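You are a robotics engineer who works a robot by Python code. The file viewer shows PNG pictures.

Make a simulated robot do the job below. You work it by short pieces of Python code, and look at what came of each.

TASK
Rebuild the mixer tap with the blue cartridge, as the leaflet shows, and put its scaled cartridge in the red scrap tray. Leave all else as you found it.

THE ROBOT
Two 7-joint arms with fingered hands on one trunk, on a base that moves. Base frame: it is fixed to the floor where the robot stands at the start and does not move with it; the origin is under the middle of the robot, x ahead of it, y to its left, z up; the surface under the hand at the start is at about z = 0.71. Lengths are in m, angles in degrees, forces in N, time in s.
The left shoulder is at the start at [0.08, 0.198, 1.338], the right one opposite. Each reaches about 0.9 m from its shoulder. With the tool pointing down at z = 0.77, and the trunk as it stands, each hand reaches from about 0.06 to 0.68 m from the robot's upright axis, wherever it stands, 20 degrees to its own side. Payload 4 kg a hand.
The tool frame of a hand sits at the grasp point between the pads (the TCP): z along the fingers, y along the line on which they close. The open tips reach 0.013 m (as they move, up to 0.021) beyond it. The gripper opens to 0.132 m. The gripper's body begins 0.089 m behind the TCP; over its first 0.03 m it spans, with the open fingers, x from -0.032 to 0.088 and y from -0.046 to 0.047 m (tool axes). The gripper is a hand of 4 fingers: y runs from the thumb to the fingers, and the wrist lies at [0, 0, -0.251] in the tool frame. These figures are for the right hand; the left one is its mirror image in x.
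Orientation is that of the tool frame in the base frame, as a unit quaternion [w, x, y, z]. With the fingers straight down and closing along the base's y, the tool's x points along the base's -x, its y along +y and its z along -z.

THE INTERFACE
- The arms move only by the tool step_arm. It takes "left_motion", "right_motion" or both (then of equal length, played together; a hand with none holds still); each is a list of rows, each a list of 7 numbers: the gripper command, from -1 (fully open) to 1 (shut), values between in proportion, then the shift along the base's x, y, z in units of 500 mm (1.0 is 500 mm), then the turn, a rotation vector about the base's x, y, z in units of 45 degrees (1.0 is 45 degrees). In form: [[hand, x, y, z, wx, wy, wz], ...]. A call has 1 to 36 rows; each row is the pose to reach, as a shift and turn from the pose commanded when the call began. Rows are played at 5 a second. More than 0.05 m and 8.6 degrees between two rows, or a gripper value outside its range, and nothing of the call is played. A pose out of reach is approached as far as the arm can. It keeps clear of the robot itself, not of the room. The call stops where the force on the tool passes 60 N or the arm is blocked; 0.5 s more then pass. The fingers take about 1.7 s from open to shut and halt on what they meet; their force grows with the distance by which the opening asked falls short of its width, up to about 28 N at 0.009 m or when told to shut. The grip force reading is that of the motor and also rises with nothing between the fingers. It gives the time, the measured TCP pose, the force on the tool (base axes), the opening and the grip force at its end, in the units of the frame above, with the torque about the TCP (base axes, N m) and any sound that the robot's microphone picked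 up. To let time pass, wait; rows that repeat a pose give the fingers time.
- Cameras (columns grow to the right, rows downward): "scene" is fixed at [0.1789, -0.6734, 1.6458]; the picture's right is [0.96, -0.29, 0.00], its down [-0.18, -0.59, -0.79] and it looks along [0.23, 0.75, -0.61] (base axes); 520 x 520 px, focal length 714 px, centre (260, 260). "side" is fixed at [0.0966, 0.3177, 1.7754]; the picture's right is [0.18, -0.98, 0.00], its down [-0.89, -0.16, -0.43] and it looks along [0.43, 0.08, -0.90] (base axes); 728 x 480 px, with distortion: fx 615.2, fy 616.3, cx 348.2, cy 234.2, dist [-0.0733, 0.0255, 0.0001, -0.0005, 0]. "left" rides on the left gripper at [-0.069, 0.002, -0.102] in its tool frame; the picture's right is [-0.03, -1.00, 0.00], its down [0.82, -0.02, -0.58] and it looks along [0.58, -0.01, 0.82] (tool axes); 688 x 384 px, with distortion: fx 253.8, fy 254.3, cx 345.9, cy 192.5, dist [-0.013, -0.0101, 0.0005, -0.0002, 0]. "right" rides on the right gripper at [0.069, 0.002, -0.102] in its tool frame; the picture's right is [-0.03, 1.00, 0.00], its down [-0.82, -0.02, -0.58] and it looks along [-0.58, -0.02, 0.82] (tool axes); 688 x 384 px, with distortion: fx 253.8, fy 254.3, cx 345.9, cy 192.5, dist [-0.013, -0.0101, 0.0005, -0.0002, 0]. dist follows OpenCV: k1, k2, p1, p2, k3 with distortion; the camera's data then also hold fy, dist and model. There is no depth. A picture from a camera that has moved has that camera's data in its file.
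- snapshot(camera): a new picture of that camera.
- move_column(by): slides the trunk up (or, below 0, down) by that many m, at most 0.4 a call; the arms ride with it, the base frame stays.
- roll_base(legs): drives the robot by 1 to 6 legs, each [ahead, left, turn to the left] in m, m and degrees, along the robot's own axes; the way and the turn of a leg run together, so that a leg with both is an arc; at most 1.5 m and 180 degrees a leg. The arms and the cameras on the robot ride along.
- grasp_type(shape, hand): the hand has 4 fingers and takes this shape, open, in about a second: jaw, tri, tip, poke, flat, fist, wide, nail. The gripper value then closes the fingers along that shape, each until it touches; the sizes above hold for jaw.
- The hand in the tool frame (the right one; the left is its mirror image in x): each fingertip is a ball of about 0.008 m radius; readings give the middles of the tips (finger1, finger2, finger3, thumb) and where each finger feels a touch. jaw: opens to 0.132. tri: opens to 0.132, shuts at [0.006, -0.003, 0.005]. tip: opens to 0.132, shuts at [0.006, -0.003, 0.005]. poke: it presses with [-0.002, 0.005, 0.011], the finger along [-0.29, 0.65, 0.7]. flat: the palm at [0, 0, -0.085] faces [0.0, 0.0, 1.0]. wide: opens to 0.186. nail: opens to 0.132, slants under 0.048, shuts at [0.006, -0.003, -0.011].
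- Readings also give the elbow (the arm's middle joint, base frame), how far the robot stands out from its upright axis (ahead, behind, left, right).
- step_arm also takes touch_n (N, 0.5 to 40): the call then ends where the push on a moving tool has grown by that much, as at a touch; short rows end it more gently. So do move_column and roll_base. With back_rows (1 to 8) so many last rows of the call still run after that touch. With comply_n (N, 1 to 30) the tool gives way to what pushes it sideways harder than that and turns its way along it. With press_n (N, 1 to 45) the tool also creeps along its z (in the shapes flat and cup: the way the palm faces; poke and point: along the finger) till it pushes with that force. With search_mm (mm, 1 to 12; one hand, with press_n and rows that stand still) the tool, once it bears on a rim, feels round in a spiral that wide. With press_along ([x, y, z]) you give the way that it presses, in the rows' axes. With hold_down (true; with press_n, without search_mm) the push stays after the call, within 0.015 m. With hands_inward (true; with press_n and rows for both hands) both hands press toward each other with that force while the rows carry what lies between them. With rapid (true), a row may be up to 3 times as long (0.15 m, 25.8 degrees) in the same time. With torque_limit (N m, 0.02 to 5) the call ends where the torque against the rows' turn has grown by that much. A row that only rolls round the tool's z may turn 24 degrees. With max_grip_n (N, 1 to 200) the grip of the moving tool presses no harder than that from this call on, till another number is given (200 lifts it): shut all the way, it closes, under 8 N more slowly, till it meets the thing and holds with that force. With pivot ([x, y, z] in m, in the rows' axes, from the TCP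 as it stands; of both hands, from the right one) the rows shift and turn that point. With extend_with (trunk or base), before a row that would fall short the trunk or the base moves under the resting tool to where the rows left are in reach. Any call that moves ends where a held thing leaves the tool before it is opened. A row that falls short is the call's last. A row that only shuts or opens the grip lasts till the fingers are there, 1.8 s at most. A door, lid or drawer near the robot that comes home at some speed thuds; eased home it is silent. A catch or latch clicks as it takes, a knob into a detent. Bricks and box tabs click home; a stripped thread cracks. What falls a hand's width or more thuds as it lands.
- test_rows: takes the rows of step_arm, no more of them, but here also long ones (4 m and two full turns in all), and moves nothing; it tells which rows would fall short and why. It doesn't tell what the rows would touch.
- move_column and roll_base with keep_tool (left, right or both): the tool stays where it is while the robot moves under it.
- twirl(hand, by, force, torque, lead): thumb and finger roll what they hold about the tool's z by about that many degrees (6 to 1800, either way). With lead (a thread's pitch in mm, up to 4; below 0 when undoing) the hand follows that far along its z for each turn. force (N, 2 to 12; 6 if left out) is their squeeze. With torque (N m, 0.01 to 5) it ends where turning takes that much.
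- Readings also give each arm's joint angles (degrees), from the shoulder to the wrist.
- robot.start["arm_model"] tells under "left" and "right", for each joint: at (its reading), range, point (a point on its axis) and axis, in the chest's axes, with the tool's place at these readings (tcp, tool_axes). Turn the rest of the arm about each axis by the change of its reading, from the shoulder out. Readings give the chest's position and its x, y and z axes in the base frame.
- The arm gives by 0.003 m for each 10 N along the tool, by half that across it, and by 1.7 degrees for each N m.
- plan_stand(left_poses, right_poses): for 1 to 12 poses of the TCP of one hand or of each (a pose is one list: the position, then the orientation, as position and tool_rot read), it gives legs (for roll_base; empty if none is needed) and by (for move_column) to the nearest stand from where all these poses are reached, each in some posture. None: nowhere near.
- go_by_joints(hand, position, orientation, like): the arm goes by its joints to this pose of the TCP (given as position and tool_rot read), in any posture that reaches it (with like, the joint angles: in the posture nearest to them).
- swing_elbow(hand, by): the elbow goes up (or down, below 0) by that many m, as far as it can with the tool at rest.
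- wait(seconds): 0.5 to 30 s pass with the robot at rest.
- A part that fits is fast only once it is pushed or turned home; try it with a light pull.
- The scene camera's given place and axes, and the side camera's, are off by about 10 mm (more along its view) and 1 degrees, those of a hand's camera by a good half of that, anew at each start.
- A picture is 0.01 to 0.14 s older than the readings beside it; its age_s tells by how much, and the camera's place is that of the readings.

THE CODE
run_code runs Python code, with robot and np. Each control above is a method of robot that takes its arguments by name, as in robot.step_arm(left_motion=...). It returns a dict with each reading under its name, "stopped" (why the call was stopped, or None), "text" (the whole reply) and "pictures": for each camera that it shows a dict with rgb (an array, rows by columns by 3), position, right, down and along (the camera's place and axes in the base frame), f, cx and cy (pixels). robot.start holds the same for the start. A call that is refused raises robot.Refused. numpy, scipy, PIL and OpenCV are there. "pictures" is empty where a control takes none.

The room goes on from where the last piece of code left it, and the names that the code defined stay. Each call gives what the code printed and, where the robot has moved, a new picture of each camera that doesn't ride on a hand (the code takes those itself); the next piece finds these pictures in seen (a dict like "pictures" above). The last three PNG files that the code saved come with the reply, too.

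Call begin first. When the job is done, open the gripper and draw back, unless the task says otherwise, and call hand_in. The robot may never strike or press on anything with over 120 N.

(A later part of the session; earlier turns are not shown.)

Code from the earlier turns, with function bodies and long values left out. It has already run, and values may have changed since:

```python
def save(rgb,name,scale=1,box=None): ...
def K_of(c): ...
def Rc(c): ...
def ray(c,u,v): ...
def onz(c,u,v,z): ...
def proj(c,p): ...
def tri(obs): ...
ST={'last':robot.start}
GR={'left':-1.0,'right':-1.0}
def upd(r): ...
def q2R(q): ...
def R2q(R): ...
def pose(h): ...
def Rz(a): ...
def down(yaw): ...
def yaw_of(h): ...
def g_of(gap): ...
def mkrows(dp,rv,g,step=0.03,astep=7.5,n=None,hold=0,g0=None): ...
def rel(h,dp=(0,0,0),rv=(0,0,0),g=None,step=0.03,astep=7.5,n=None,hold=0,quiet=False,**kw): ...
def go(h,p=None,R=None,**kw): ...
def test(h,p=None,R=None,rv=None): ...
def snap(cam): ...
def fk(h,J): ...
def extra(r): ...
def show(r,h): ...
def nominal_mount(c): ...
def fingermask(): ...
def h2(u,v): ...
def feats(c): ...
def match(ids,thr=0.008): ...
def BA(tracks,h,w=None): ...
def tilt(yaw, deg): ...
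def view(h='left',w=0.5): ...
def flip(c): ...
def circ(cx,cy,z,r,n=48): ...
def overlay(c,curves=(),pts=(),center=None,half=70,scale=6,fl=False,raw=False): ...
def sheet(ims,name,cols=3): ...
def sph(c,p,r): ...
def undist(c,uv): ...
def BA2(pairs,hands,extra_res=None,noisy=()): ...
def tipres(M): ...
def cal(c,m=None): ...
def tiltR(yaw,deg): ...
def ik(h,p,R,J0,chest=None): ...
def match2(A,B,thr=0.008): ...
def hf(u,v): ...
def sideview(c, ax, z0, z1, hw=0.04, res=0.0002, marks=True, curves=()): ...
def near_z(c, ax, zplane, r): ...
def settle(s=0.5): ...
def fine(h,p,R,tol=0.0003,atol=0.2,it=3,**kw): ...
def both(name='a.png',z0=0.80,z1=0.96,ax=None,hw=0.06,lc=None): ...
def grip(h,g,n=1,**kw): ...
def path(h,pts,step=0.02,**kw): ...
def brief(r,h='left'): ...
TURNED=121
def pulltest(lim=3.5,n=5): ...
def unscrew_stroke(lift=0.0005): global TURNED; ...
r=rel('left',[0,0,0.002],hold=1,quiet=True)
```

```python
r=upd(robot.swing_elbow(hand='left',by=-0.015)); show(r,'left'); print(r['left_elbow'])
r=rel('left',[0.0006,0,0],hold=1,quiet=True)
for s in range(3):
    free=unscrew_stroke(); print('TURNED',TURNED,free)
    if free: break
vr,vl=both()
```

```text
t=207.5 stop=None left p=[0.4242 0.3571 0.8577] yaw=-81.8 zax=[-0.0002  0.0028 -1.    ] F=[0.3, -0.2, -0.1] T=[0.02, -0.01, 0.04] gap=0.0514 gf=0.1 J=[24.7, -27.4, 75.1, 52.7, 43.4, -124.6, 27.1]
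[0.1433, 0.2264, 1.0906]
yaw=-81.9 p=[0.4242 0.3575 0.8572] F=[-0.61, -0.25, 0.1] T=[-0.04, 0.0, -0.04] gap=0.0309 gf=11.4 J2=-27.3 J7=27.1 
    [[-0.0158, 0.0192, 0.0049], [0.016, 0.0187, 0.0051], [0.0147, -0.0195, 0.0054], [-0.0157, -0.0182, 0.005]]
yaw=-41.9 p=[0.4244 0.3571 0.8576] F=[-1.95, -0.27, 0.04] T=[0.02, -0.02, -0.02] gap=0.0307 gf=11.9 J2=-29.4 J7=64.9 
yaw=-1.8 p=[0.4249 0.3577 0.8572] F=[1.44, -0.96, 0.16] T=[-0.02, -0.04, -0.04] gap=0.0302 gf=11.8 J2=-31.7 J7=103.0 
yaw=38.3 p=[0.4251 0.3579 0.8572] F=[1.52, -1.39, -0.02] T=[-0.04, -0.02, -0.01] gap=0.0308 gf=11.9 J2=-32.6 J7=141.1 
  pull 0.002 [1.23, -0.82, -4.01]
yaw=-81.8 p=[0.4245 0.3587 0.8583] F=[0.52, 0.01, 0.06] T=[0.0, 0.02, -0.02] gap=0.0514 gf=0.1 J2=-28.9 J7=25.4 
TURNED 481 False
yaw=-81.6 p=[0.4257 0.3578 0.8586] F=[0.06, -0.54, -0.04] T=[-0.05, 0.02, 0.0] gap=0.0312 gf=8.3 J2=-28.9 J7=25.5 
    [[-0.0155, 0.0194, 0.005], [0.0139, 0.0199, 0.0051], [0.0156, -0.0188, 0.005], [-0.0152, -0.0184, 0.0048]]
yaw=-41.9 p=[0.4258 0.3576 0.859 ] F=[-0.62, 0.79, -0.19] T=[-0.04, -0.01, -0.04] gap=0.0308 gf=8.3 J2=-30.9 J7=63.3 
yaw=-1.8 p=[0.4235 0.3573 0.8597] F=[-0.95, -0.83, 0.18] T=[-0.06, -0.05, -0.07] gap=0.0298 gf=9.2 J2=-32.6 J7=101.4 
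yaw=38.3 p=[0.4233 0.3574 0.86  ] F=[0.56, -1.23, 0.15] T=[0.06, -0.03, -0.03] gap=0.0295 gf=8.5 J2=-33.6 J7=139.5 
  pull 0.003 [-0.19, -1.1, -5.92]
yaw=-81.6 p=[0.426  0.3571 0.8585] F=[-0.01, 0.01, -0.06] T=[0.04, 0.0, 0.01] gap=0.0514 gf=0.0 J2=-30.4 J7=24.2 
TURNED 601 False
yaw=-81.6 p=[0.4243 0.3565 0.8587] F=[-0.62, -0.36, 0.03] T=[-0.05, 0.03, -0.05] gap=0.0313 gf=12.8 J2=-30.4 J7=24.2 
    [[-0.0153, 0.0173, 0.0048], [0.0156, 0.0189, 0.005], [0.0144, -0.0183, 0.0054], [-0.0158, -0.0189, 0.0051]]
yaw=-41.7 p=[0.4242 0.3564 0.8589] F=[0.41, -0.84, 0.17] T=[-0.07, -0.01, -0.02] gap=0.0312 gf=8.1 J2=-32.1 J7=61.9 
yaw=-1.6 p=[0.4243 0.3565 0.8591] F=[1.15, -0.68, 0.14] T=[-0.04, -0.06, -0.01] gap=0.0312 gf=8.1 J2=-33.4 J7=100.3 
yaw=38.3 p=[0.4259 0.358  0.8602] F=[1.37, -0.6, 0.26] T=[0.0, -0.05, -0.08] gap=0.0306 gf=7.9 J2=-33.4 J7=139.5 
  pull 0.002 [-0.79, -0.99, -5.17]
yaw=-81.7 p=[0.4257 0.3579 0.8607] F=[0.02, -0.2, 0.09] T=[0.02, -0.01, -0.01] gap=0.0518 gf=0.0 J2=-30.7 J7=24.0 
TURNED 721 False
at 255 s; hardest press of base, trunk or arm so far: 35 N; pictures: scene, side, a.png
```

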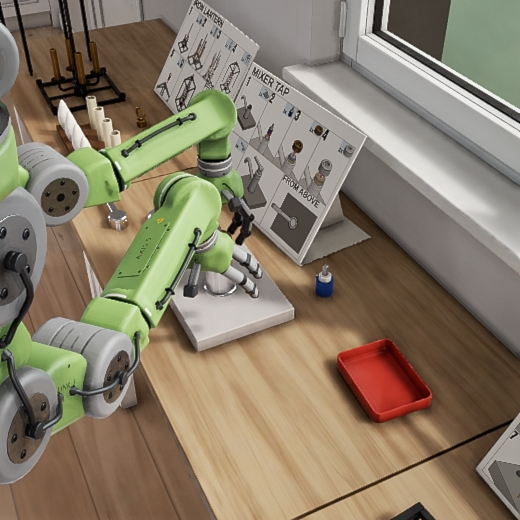

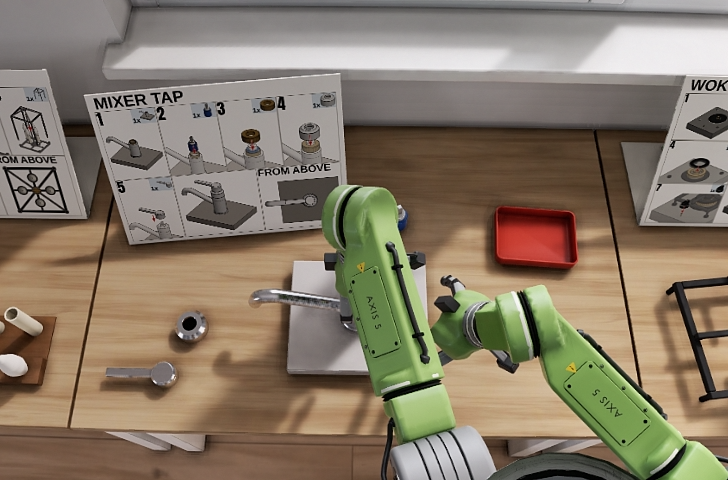

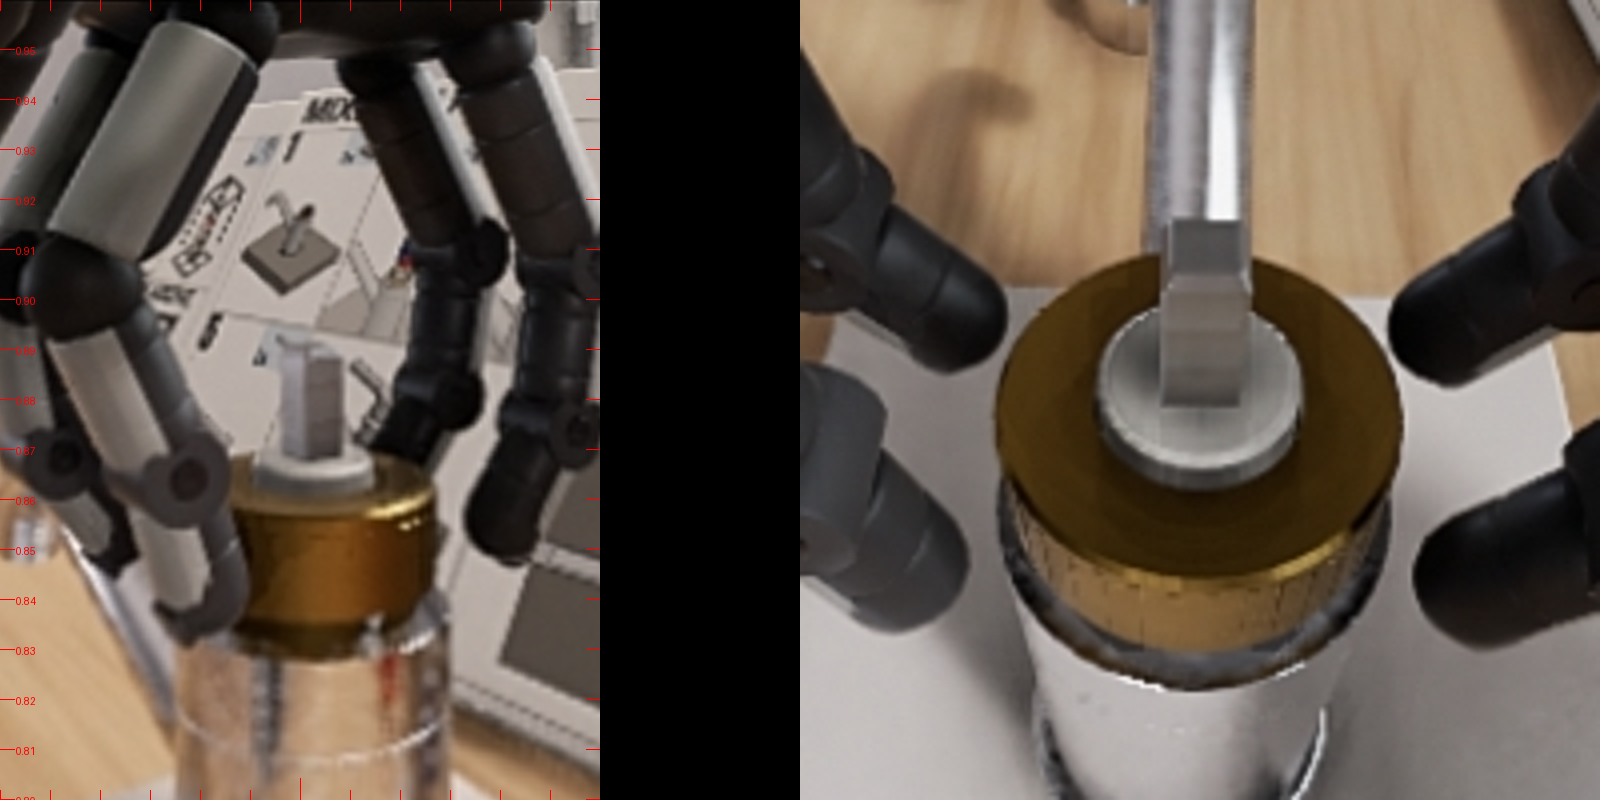

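```python
r=rel('left',[0,0,0.0],hold=1,quiet=True)
r=upd(robot.swing_elbow(hand='left',by=-0.035)); show(r,'left'); print(r['left_elbow']); print(r['text'][-300:])
r=settle(); show(r,'left')
vr,vl=both()
```

```text
t=256.0 stop=None left p=[0.4255 0.3579 0.8606] yaw=-81.5 zax=[ 0.0002 -0.0028 -1.    ] F=[0.5, 0.0, -0.3] T=[0.0, 0.01, -0.03] gap=0.0518 gf=0.1 J=[24.8, -30.7, 84.4, 43.1, 40.6, -119.3, 24.2]
[0.1423, 0.2253, 1.1128]
eft (down, up): [-0.736, 0.104]
robot x, y, heading: [-0.0032, 0.0012, -0.0]
stands out: [0.495, 0.275, 0.414, 0.304]
chest position: [0.0015, 0.002, 1.3273]
chest axes: [[1.0, 0.0, -0.0014], [0.0, 1.0, -0.0012], [0.0014, 0.0012, 1.0]]
hardest press of base, trunk or arm so far: 35 N
stops so far: 4
t=256.5 stop=None left p=[0.4255 0.3579 0.8606] yaw=-81.5 zax=[ 0.0002 -0.0028 -1.    ] F=[0.7, -0.3, -0.1] T=[0.01, -0.01, 0.03] gap=0.0518 gf=0.1 J=[24.8, -30.7, 84.4, 43.1, 40.6, -119.3, 24.2]
at 257 s; hardest press of base, trunk or arm so far: 35 N; pictures: scene, side, a.png
```

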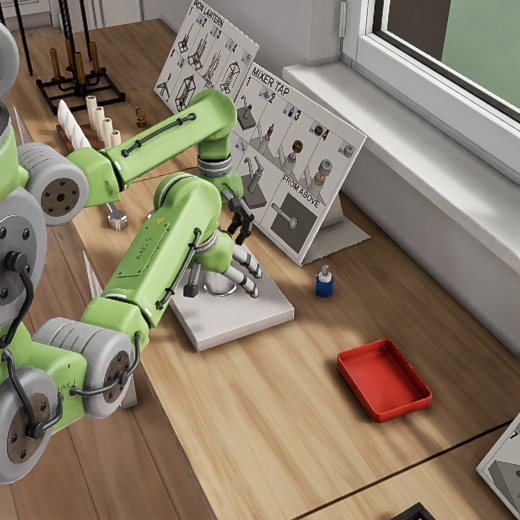

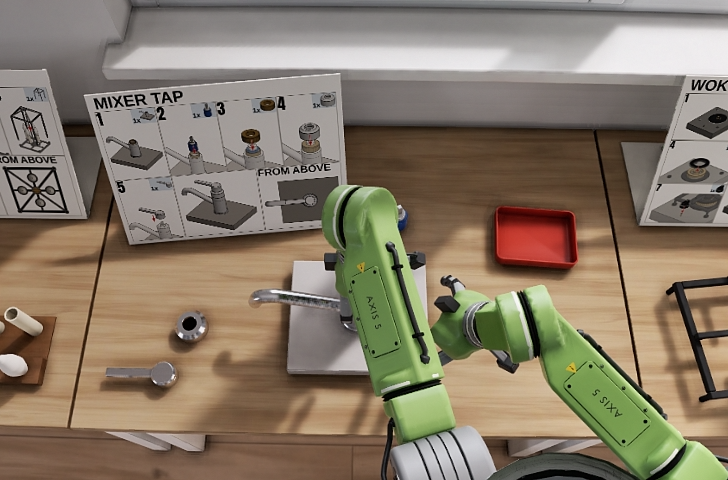

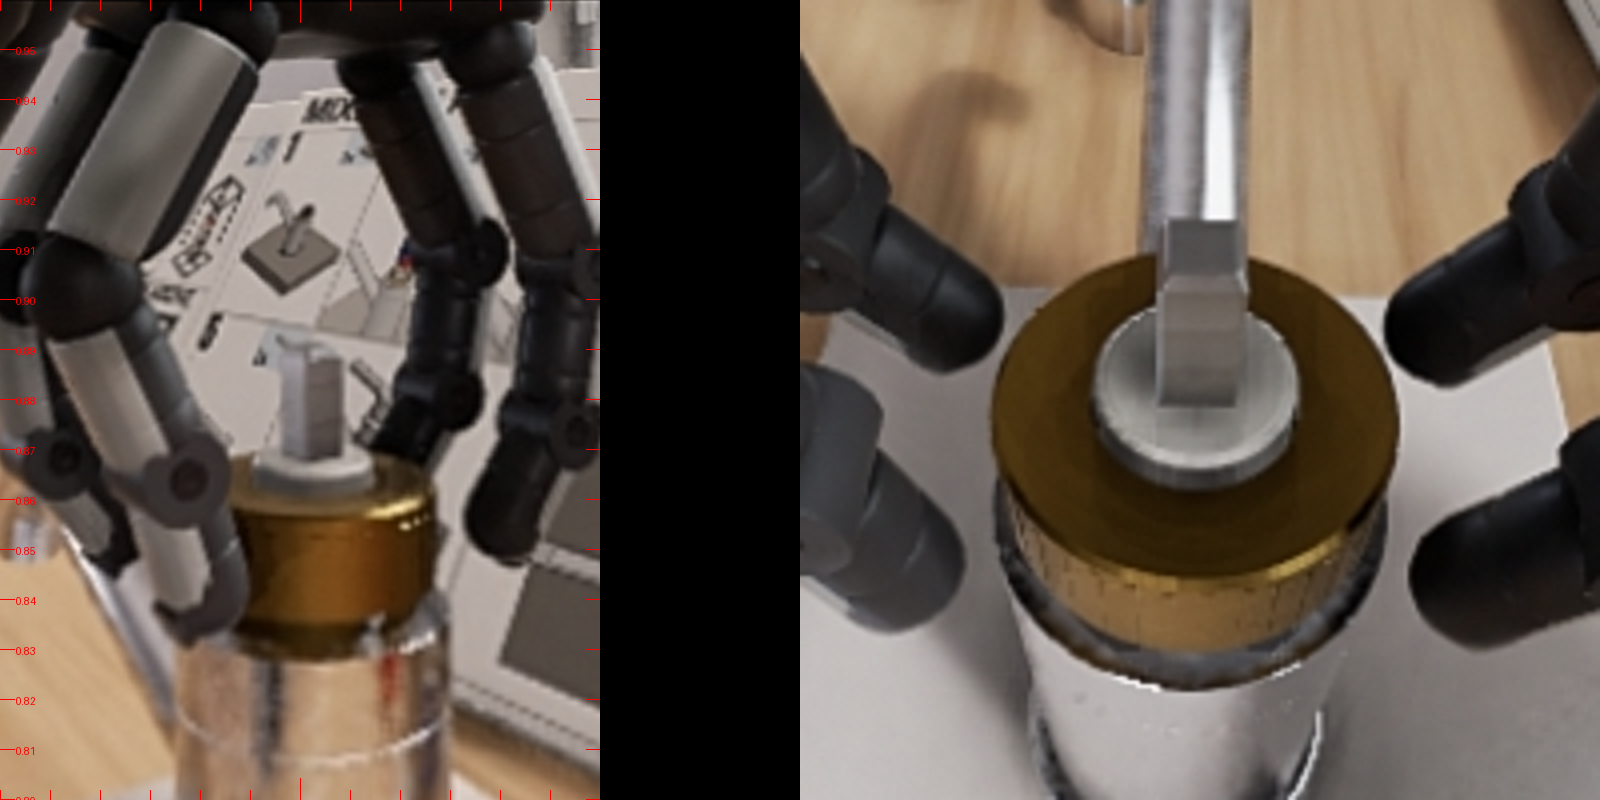

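```python
r=upd(robot.move_column(by=0.08,keep_tool='both')); show(r,'left'); show(r,'right'); print(r['chest position'])
r=settle(); show(r,'left')
vr,vl=both()
```

```text
t=260.5 stop=None left p=[0.4251 0.3568 0.8592] yaw=-81.5 zax=[ 0.0002 -0.0028 -1.    ] F=[-0.1, 1.1, 0.3] T=[0.0, 0.02, -0.02] gap=0.0518 gf=0.1 J=[24.9, -28.2, 78.9, 39.3, 35.2, -109.3, 18.8]
t=260.5 stop=None right p=[0.3865 0.2447 0.8631] yaw=61.9 zax=[ 0.2075  0.3815 -0.9008] F=[-0.1, -0.1, 0.6] T=[-0.04, 0.0, -0.02] gap=0.1319 gf=0.1 J=[-53.9, -8.1, 53.5, 46.7, 161.3, 78.5, 58.9]
[0.0017, 0.0008, 1.3744]
t=261.0 stop=None left p=[0.4251 0.3568 0.8592] yaw=-81.5 zax=[ 0.0002 -0.0028 -1.    ] F=[-1.3, -0.6, 0.4] T=[0.01, -0.03, -0.01] gap=0.0518 gf=0.1 J=[24.9, -28.2, 78.9, 39.3, 35.2, -109.3, 18.8]
at 262 s; hardest press of base, trunk or arm so far: 35 N; pictures: scene, side, a.png
```

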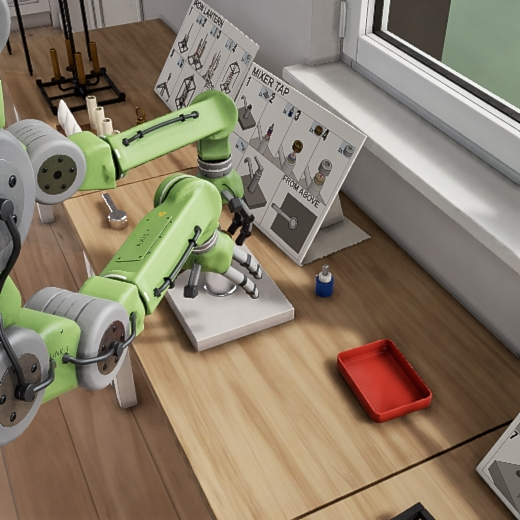

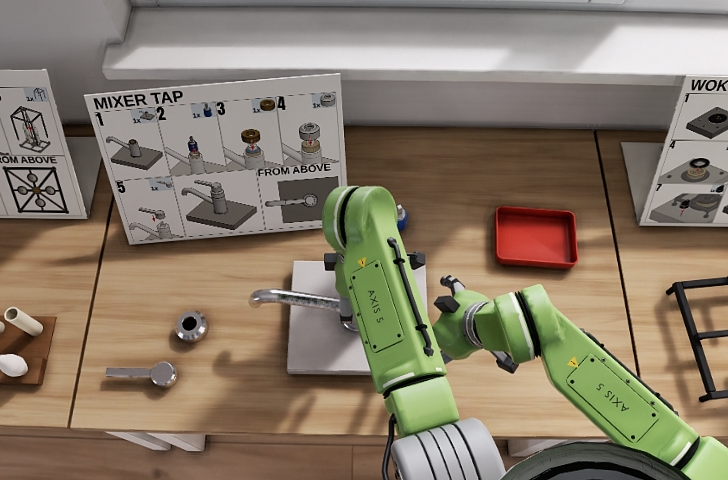

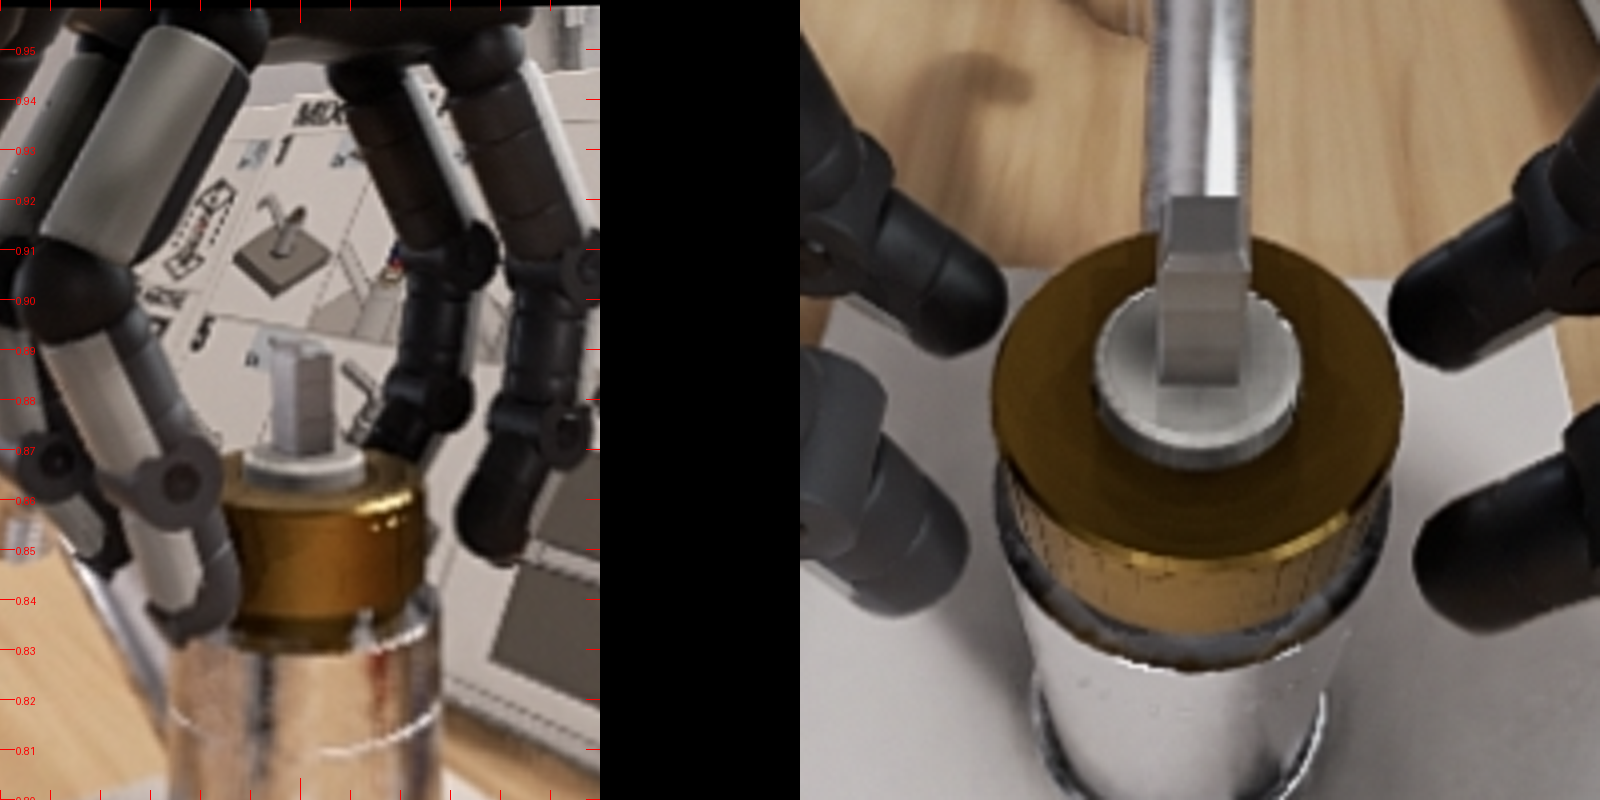

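```python
r=rel('left',[0,0,0.001],hold=1,quiet=True)
for s in range(2):
    free=unscrew_stroke(); print('TURNED',TURNED,free,ST['last']['chest position'])
    if free: break
vr,vl=both()
```

```text
yaw=-81.5 p=[0.4231 0.3579 0.8595] F=[-0.32, -0.16, -0.27] T=[0.02, 0.02, -0.02] gap=0.0318 gf=8.8 J2=-28.3 J7=18.9 
    [[-0.0161, 0.0191, 0.0051], [0.0156, 0.0191, 0.0045], [0.0154, -0.0187, 0.0046], [-0.0152, -0.0184, 0.0049]]
yaw=-41.5 p=[0.4233 0.3576 0.86  ] F=[-1.57, -0.03, -0.24] T=[0.02, 0.03, -0.01] gap=0.0309 gf=8.1 J2=-29.5 J7=57.5 
yaw=-1.6 p=[0.4235 0.3574 0.8599] F=[-3.48, -1.04, 0.0] T=[-0.01, -0.03, -0.06] gap=0.031 gf=11.7 J2=-29.9 J7=96.9 
yaw=38.5 p=[0.4247 0.3569 0.8601] F=[-3.61, -0.47, -0.33] T=[0.03, -0.03, -0.04] gap=0.031 gf=12.2 J2=-30.0 J7=137.1 
  pull 0.002 [-1.44, -0.46, -4.21]
yaw=-81.6 p=[0.4249 0.3573 0.8605] F=[0.07, -0.07, -0.55] T=[0.03, -0.03, 0.06] gap=0.0518 gf=0.0 J2=-27.8 J7=20.7 
TURNED 841 False [0.0005, 0.002, 1.3657]
yaw=-81.6 p=[0.4244 0.3573 0.8598] F=[-0.65, 0.0, 0.33] T=[0.01, 0.01, -0.05] gap=0.0317 gf=8.5 J2=-27.8 J7=20.7 
    [[-0.014, 0.0196, 0.005], [0.0156, 0.0189, 0.0047], [0.014, -0.0192, 0.0049], [-0.0153, -0.0182, 0.0043]]
yaw=-41.6 p=[0.4243 0.3571 0.8601] F=[-1.11, -0.18, 0.32] T=[-0.02, 0.02, -0.02] gap=0.0319 gf=8.4 J2=-29.3 J7=59.3 
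yaw=-1.6 p=[0.4243 0.3571 0.8604] F=[0.33, -1.04, 0.28] T=[-0.02, -0.04, -0.02] gap=0.032 gf=8.5 J2=-30.5 J7=98.0 
yaw=38.3 p=[0.4246 0.3569 0.8605] F=[-0.71, -0.91, 0.14] T=[-0.03, -0.03, 0.0] gap=0.0315 gf=8.4 J2=-30.5 J7=138.5 
  pull 0.002 [0.53, -0.77, -3.75]
yaw=-81.6 p=[0.4254 0.3575 0.8604] F=[-0.06, 0.44, -0.25] T=[-0.01, 0.01, 0.03] gap=0.0525 gf=0.0 J2=-27.0 J7=22.6 
TURNED 961 False [0.0025, 0.0014, 1.3586]
at 293 s; hardest press of base, trunk or arm so far: 35 N; pictures: scene, side, a.png
```

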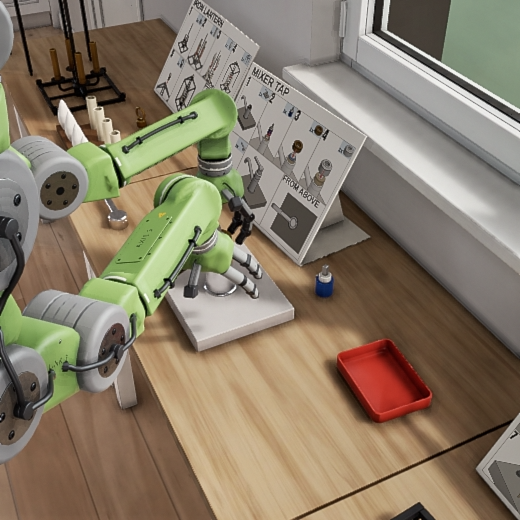

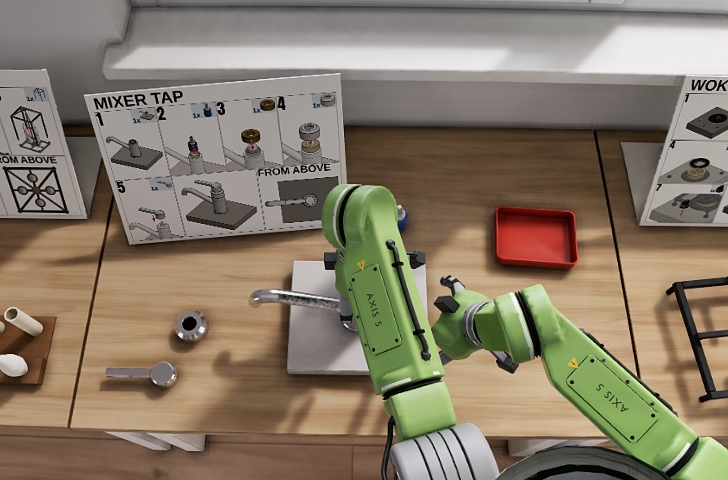

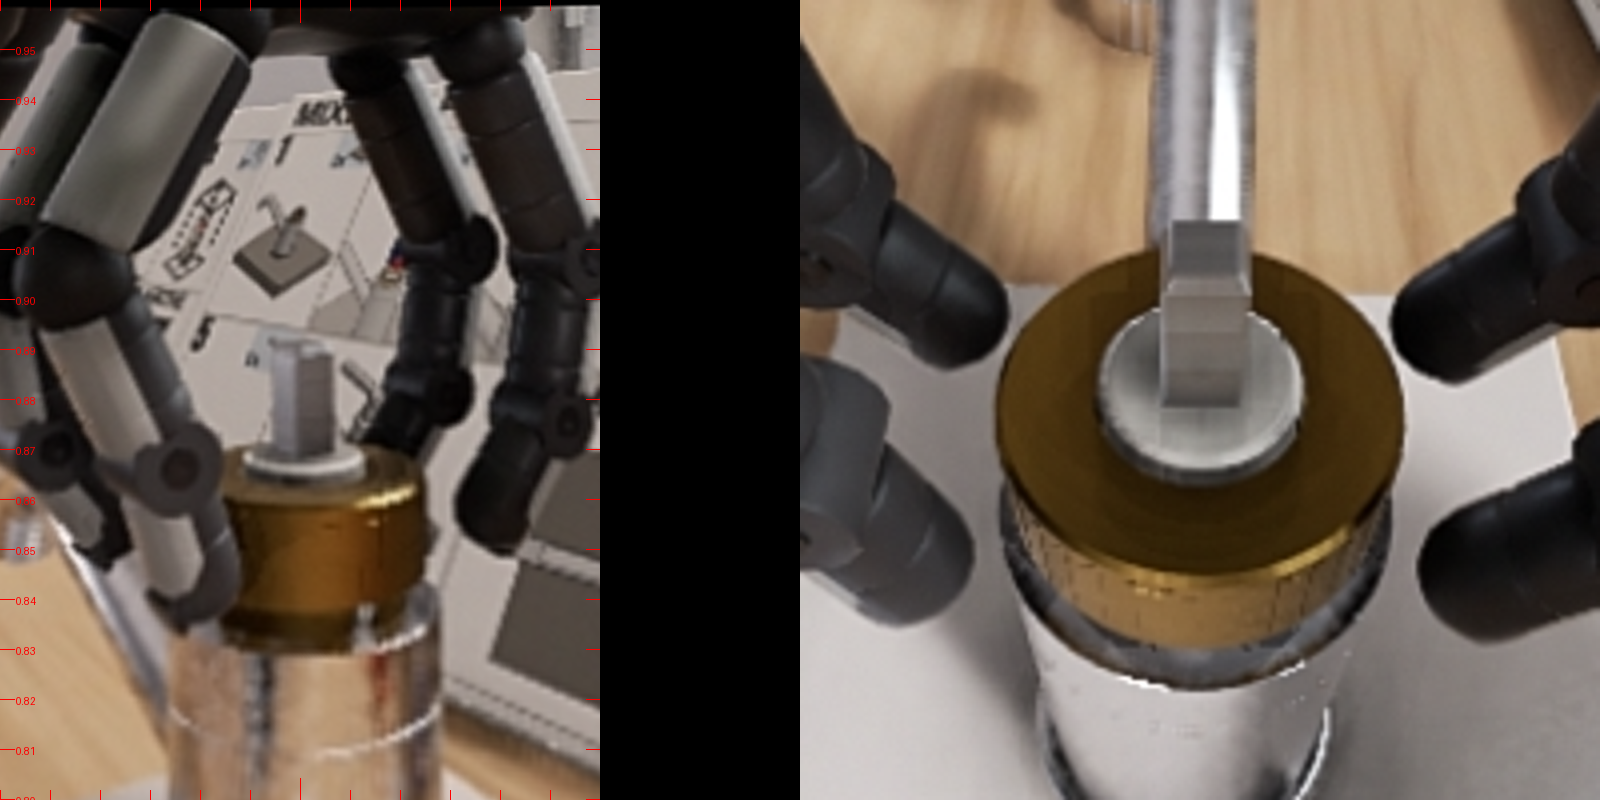

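```python
for s in range(3):
    free=unscrew_stroke(); print('TURNED',TURNED,free,ST['last']['chest position'])
    if free: break
vr,vl=both()
```

```text
yaw=-81.6 p=[0.4257 0.3569 0.8596] F=[-0.49, 0.09, -0.01] T=[0.0, 0.01, -0.04] gap=0.0319 gf=12.5 J2=-27.0 J7=22.8 
    [[-0.0153, 0.0196, 0.0057], [0.0169, 0.0197, 0.0052], [0.016, -0.0182, 0.0052], [-0.0162, -0.019, 0.006]]
yaw=-41.3 p=[0.4256 0.3568 0.86  ] F=[-2.62, 0.16, -0.19] T=[-0.01, -0.01, -0.06] gap=0.0319 gf=12.1 J2=-28.8 J7=61.7 
yaw=-1.3 p=[0.4256 0.3565 0.8601] F=[-2.86, -0.51, -0.08] T=[0.02, 0.01, -0.01] gap=0.0323 gf=11.8 J2=-30.3 J7=100.3 
yaw=38.6 p=[0.4252 0.3574 0.8608] F=[-2.28, -1.42, 0.12] T=[0.02, 0.0, 0.0] gap=0.032 gf=12.0 J2=-31.3 J7=139.3 
  pull 0.002 [-0.83, -0.62, -6.05]
yaw=-81.7 p=[0.4261 0.3575 0.8609] F=[-0.71, 0.22, -0.2] T=[0.01, 0.01, 0.06] gap=0.0521 gf=0.1 J2=-28.0 J7=23.0 
TURNED 1081 False [0.0023, 0.0014, 1.351]
yaw=-81.4 p=[0.4251 0.3579 0.8614] F=[-0.23, -0.19, 0.17] T=[0.02, 0.03, 0.04] gap=0.0329 gf=8.7 J2=-28.0 J7=23.2 
    [[-0.0161, 0.0194, 0.0047], [0.0155, 0.018, 0.0051], [0.0159, -0.0193, 0.0053], [-0.0147, -0.0187, 0.0046]]
yaw=-41.7 p=[0.4248 0.3567 0.8623] F=[-0.1, 0.03, 0.11] T=[-0.01, 0.02, 0.02] gap=0.0319 gf=12.2 J2=-29.9 J7=61.3 
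yaw=-1.5 p=[0.4249 0.3565 0.8623] F=[0.07, 0.01, -0.39] T=[0.01, 0.01, 0.0] gap=0.0319 gf=12.1 J2=-31.1 J7=99.7 
yaw=38.4 p=[0.4248 0.3565 0.8622] F=[0.16, -0.24, -0.02] T=[0.0, 0.01, -0.01] gap=0.032 gf=12.2 J2=-31.7 J7=138.2 
  free? [-0.27, -0.44, -0.78]
TURNED 1201 True [0.0024, 0.0015, 1.351]
at 321 s; hardest press of base, trunk or arm so far: 35 N; pictures: scene, side, a.png
```

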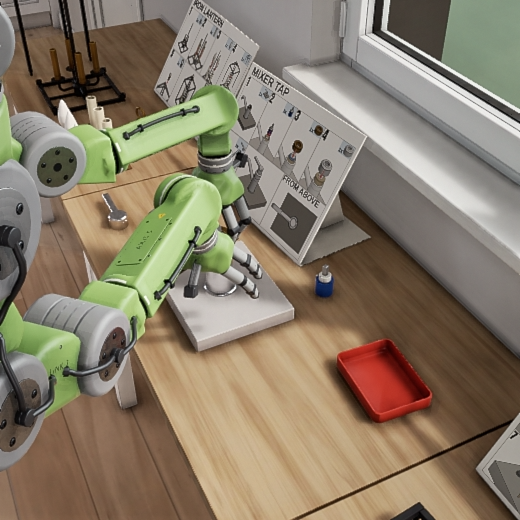

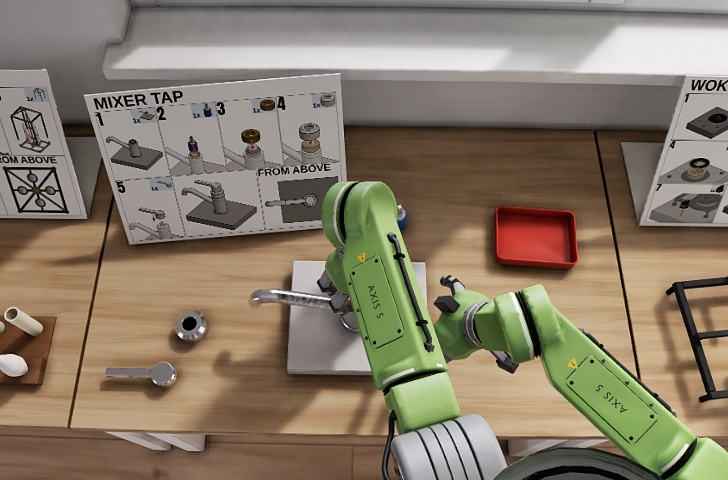

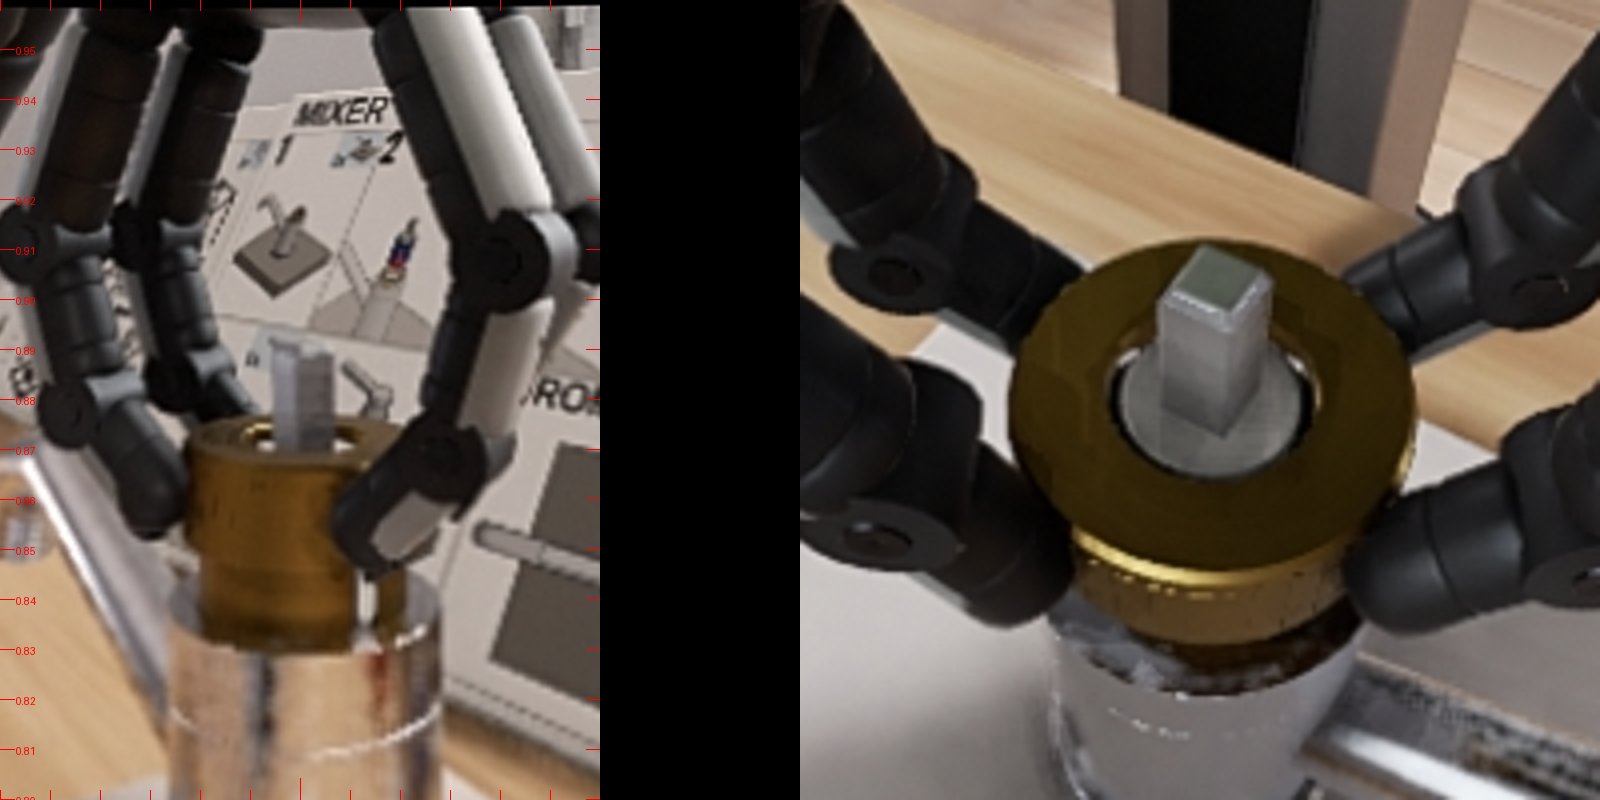

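```python
NUT_FREE_Z=0.8622
r=rel('left',[0,0,0.012],step=0.003,touch_n=6)
r=rel('left',[0,0,0.025],rv=[0,0,-60],n=10,touch_n=6)
r=rel('left',[0,0,0.015],rv=[0,0,-60],n=10)
vr,vl=both(); NUT_UP=(pose('left'),vr,vl); print(ST['last']['left_mean force'])
```

```text
t=321.7 stop=None left p=[0.4242 0.357  0.8802] yaw=38.4 zax=[-0.0044  0.0006 -1.    ] F=[-0.1, 0.1, -0.8] T=[-0.01, 0.01, 0.01] gap=0.032 gf=12.5 J=[24.8, -33.0, 95.4, 28.3, 35.9, -110.8, 139.4]
   >> left_touch: [[-0.0153, 0.0192, 0.0051], [0.0148, 0.0182, 0.005], [0.0159, -0.0188, 0.0057], [-0.0152, -0.019, 0.0053]]
   >> left joints allow a turn about the tool's z of: [340.0, -30.0]
t=324.1 stop=None left p=[0.4244 0.357  0.9055] yaw=-21.4 zax=[-0.0023 -0.0016 -1.    ] F=[0.0, 0.4, -0.2] T=[-0.03, 0.0, 0.02] gap=0.032 gf=12.6 J=[24.9, -33.3, 94.1, 35.5, 40.3, -118.8, 84.0]
   >> left_touch: [[-0.0162, 0.0192, 0.0049], [0.0152, 0.0178, 0.0054], [0.0165, -0.0195, 0.0046], [-0.0146, -0.0186, 0.0053]]
   >> left joints allow a turn about the tool's z of: [290.0, -80.0]
t=326.6 stop=None left p=[0.4246 0.3571 0.9199] yaw=-81.5 zax=[-0.0013 -0.0015 -1.    ] F=[0.7, -0.2, -2.0] T=[-0.01, -0.02, -0.02] gap=0.032 gf=11.9 J=[25.0, -32.0, 89.9, 43.1, 44.6, -126.0, 28.1]
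   >> left_touch: [[-0.0157, 0.0193, 0.0044], [0.0151, 0.0181, 0.0051], [0.0165, -0.0189, 0.0046], [-0.0149, -0.0191, 0.0052]]
   >> left joints allow a turn about the tool's z of: [230.0, -140.0]
[0.16, 0.09, -0.99]
at 327 s; hardest press of base, trunk or arm so far: 35 N; pictures: scene, side, a.png
```

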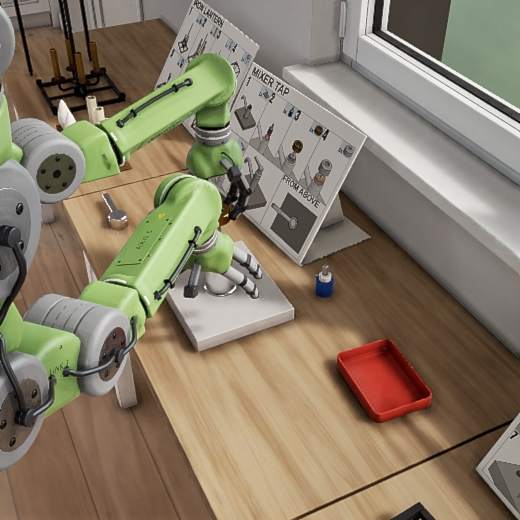

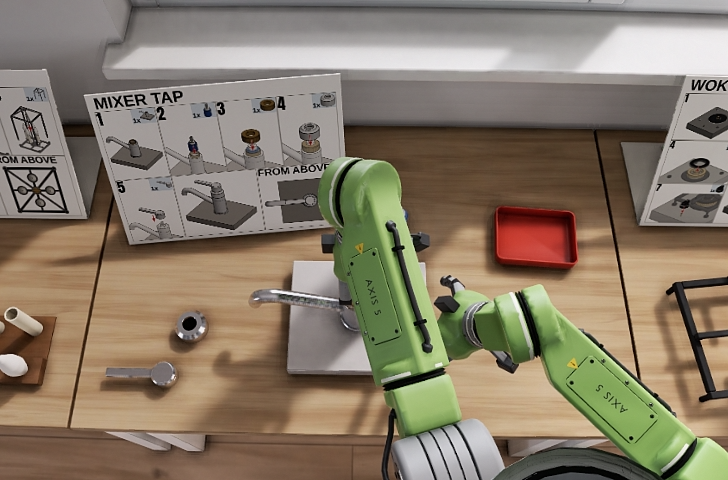

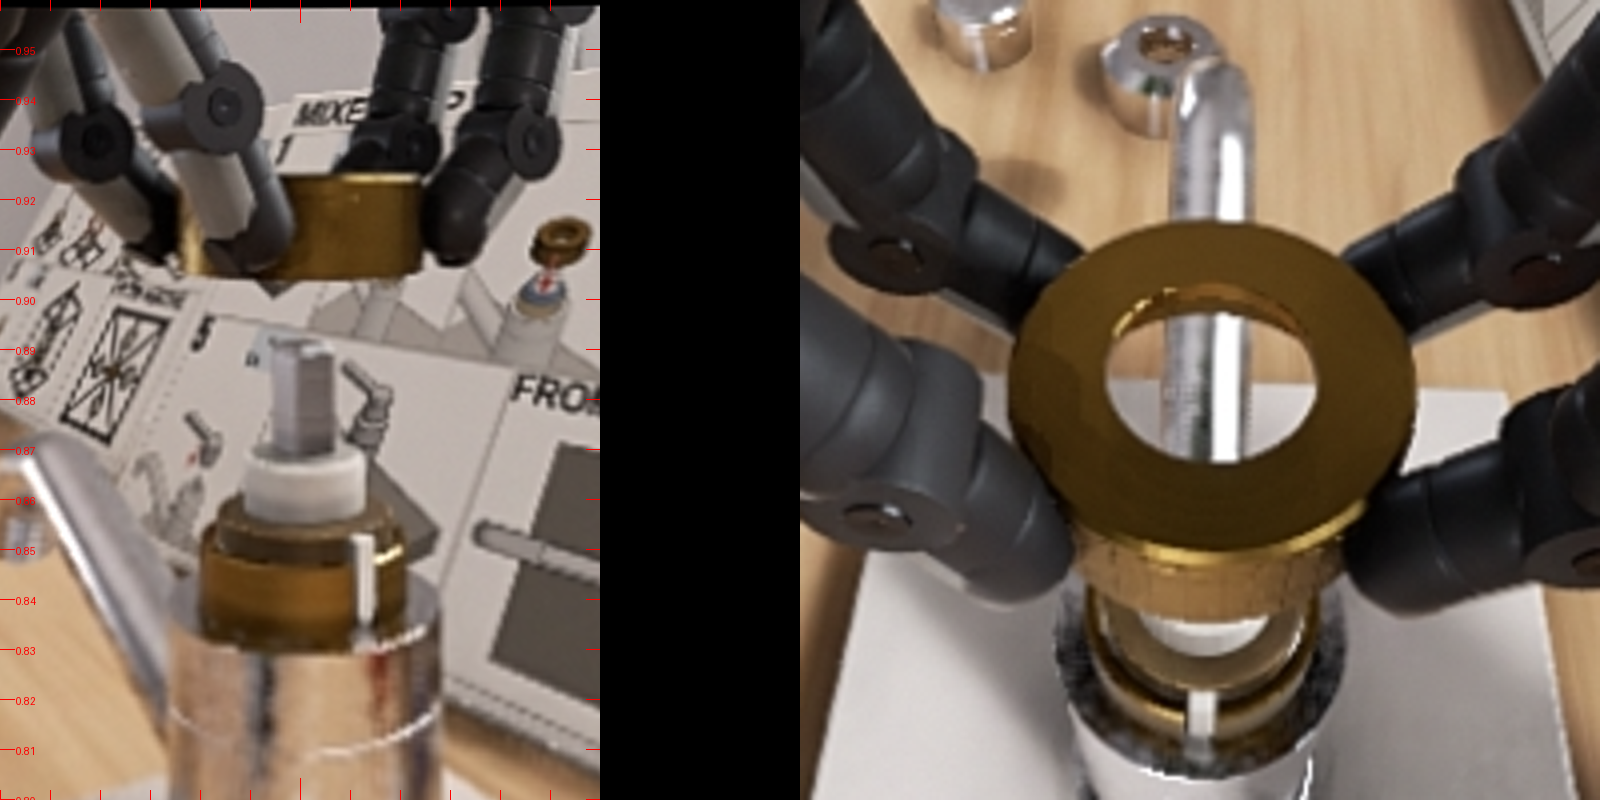

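```python
PK_NUT=np.array([0.29,0.56])
path('left',[([0.39,0.49,0.92],down(-115)),([*PK_NUT,0.90],down(-150))])
path('left',[([*PK_NUT,0.738],down(-150))],step=0.012,touch_n=6)
r=settle(); f0=r['left_mean force'][2]
r=rel('left',[0,0,-0.02],step=0.001,touch_n=2.5)
r=settle(); print(f0,r['left_mean force']); NUT_PARK=pose('left'); print(NUT_PARK[0])
vl=view('left',0); save(flip(vl),'a.png',2)
```

```text
t=329.0 stop=None left p=[0.3897 0.4901 0.9196] yaw=-114.9 zax=[ 0.0038 -0.0023 -1.    ] F=[0.6, 0.4, 0.4] T=[-0.03, 0.03, -0.03] gap=0.032 gf=12.2 J=[43.4, -15.8, 76.9, 41.9, 46.5, -129.0, -22.0]
   >> left_touch: [[-0.0155, 0.019, 0.005], [0.015, 0.0181, 0.0053], [0.0168, -0.0184, 0.0052], [-0.0153, -0.019, 0.0058]]
   >> left joints allow a turn about the tool's z of: [170.0, -200.0]
t=330.9 stop=None left p=[0.2904 0.5601 0.8994] yaw=-150.0 zax=[-0.003   0.0033 -1.    ] F=[0.1, 0.1, -1.1] T=[0.0, -0.01, 0.04] gap=0.0318 gf=11.9 J=[59.8, -15.1, 67.7, 51.2, 46.9, -130.2, -72.7]
   >> left_touch: [[-0.0159, 0.0192, 0.0056], [0.0153, 0.0178, 0.0055], [0.016, -0.0189, 0.0054], [-0.0151, -0.0193, 0.0051]]
   >> left joints allow a turn about the tool's z of: [110.0, -250.0]
t=337.8 stop=None left p=[0.2894 0.561  0.738 ] yaw=-150.0 zax=[ 0.0035 -0.0053 -1.    ] F=[-0.7, 0.6, -1.1] T=[0.0, -0.01, 0.02] gap=0.0318 gf=12.7 J=[60.2, -3.3, 40.6, 44.4, 30.2, -98.0, -90.4]
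   >> left_touch: [[-0.0157, 0.0189, 0.0038], [0.0144, 0.018, 0.0053], [0.0151, -0.0186, 0.0051], [-0.0153, -0.0187, 0.0051]]
   >> left joints allow a turn about the tool's z of: [80.0, -270.0]
t=342.2 stop=stopped in row 17 (left hand): the force on the tool changed by as much as was asked; the commanded pose now lies on the row's line, as far along as the tool got left p=[0.2893 0.5617 0.7252] yaw=-150.0 zax=[ 0.003  -0.0033 -1.    ] F=[-0.2, -0.4, 2.2] T=[0.02, 0.03, 0.0] gap=0.0318 gf=12.5 J=[60.2, -1.5, 38.0, 42.9, 28.9, -95.0, -91.6]
   >> left_touch: [[-0.0167, 0.0187, 0.0048], [0.0151, 0.0175, 0.0051], [0.0159, -0.019, 0.0048], [-0.0153, -0.0188, 0.0055]]
   >> left joints allow a turn about the tool's z of: [80.0, -270.0]
-0.85 [0.18, 0.43, 0.66]
[0.2893 0.5598 0.725 ]
at 343 s; hardest press of base, trunk or arm so far: 35 N; pictures: scene, side, a.png
```

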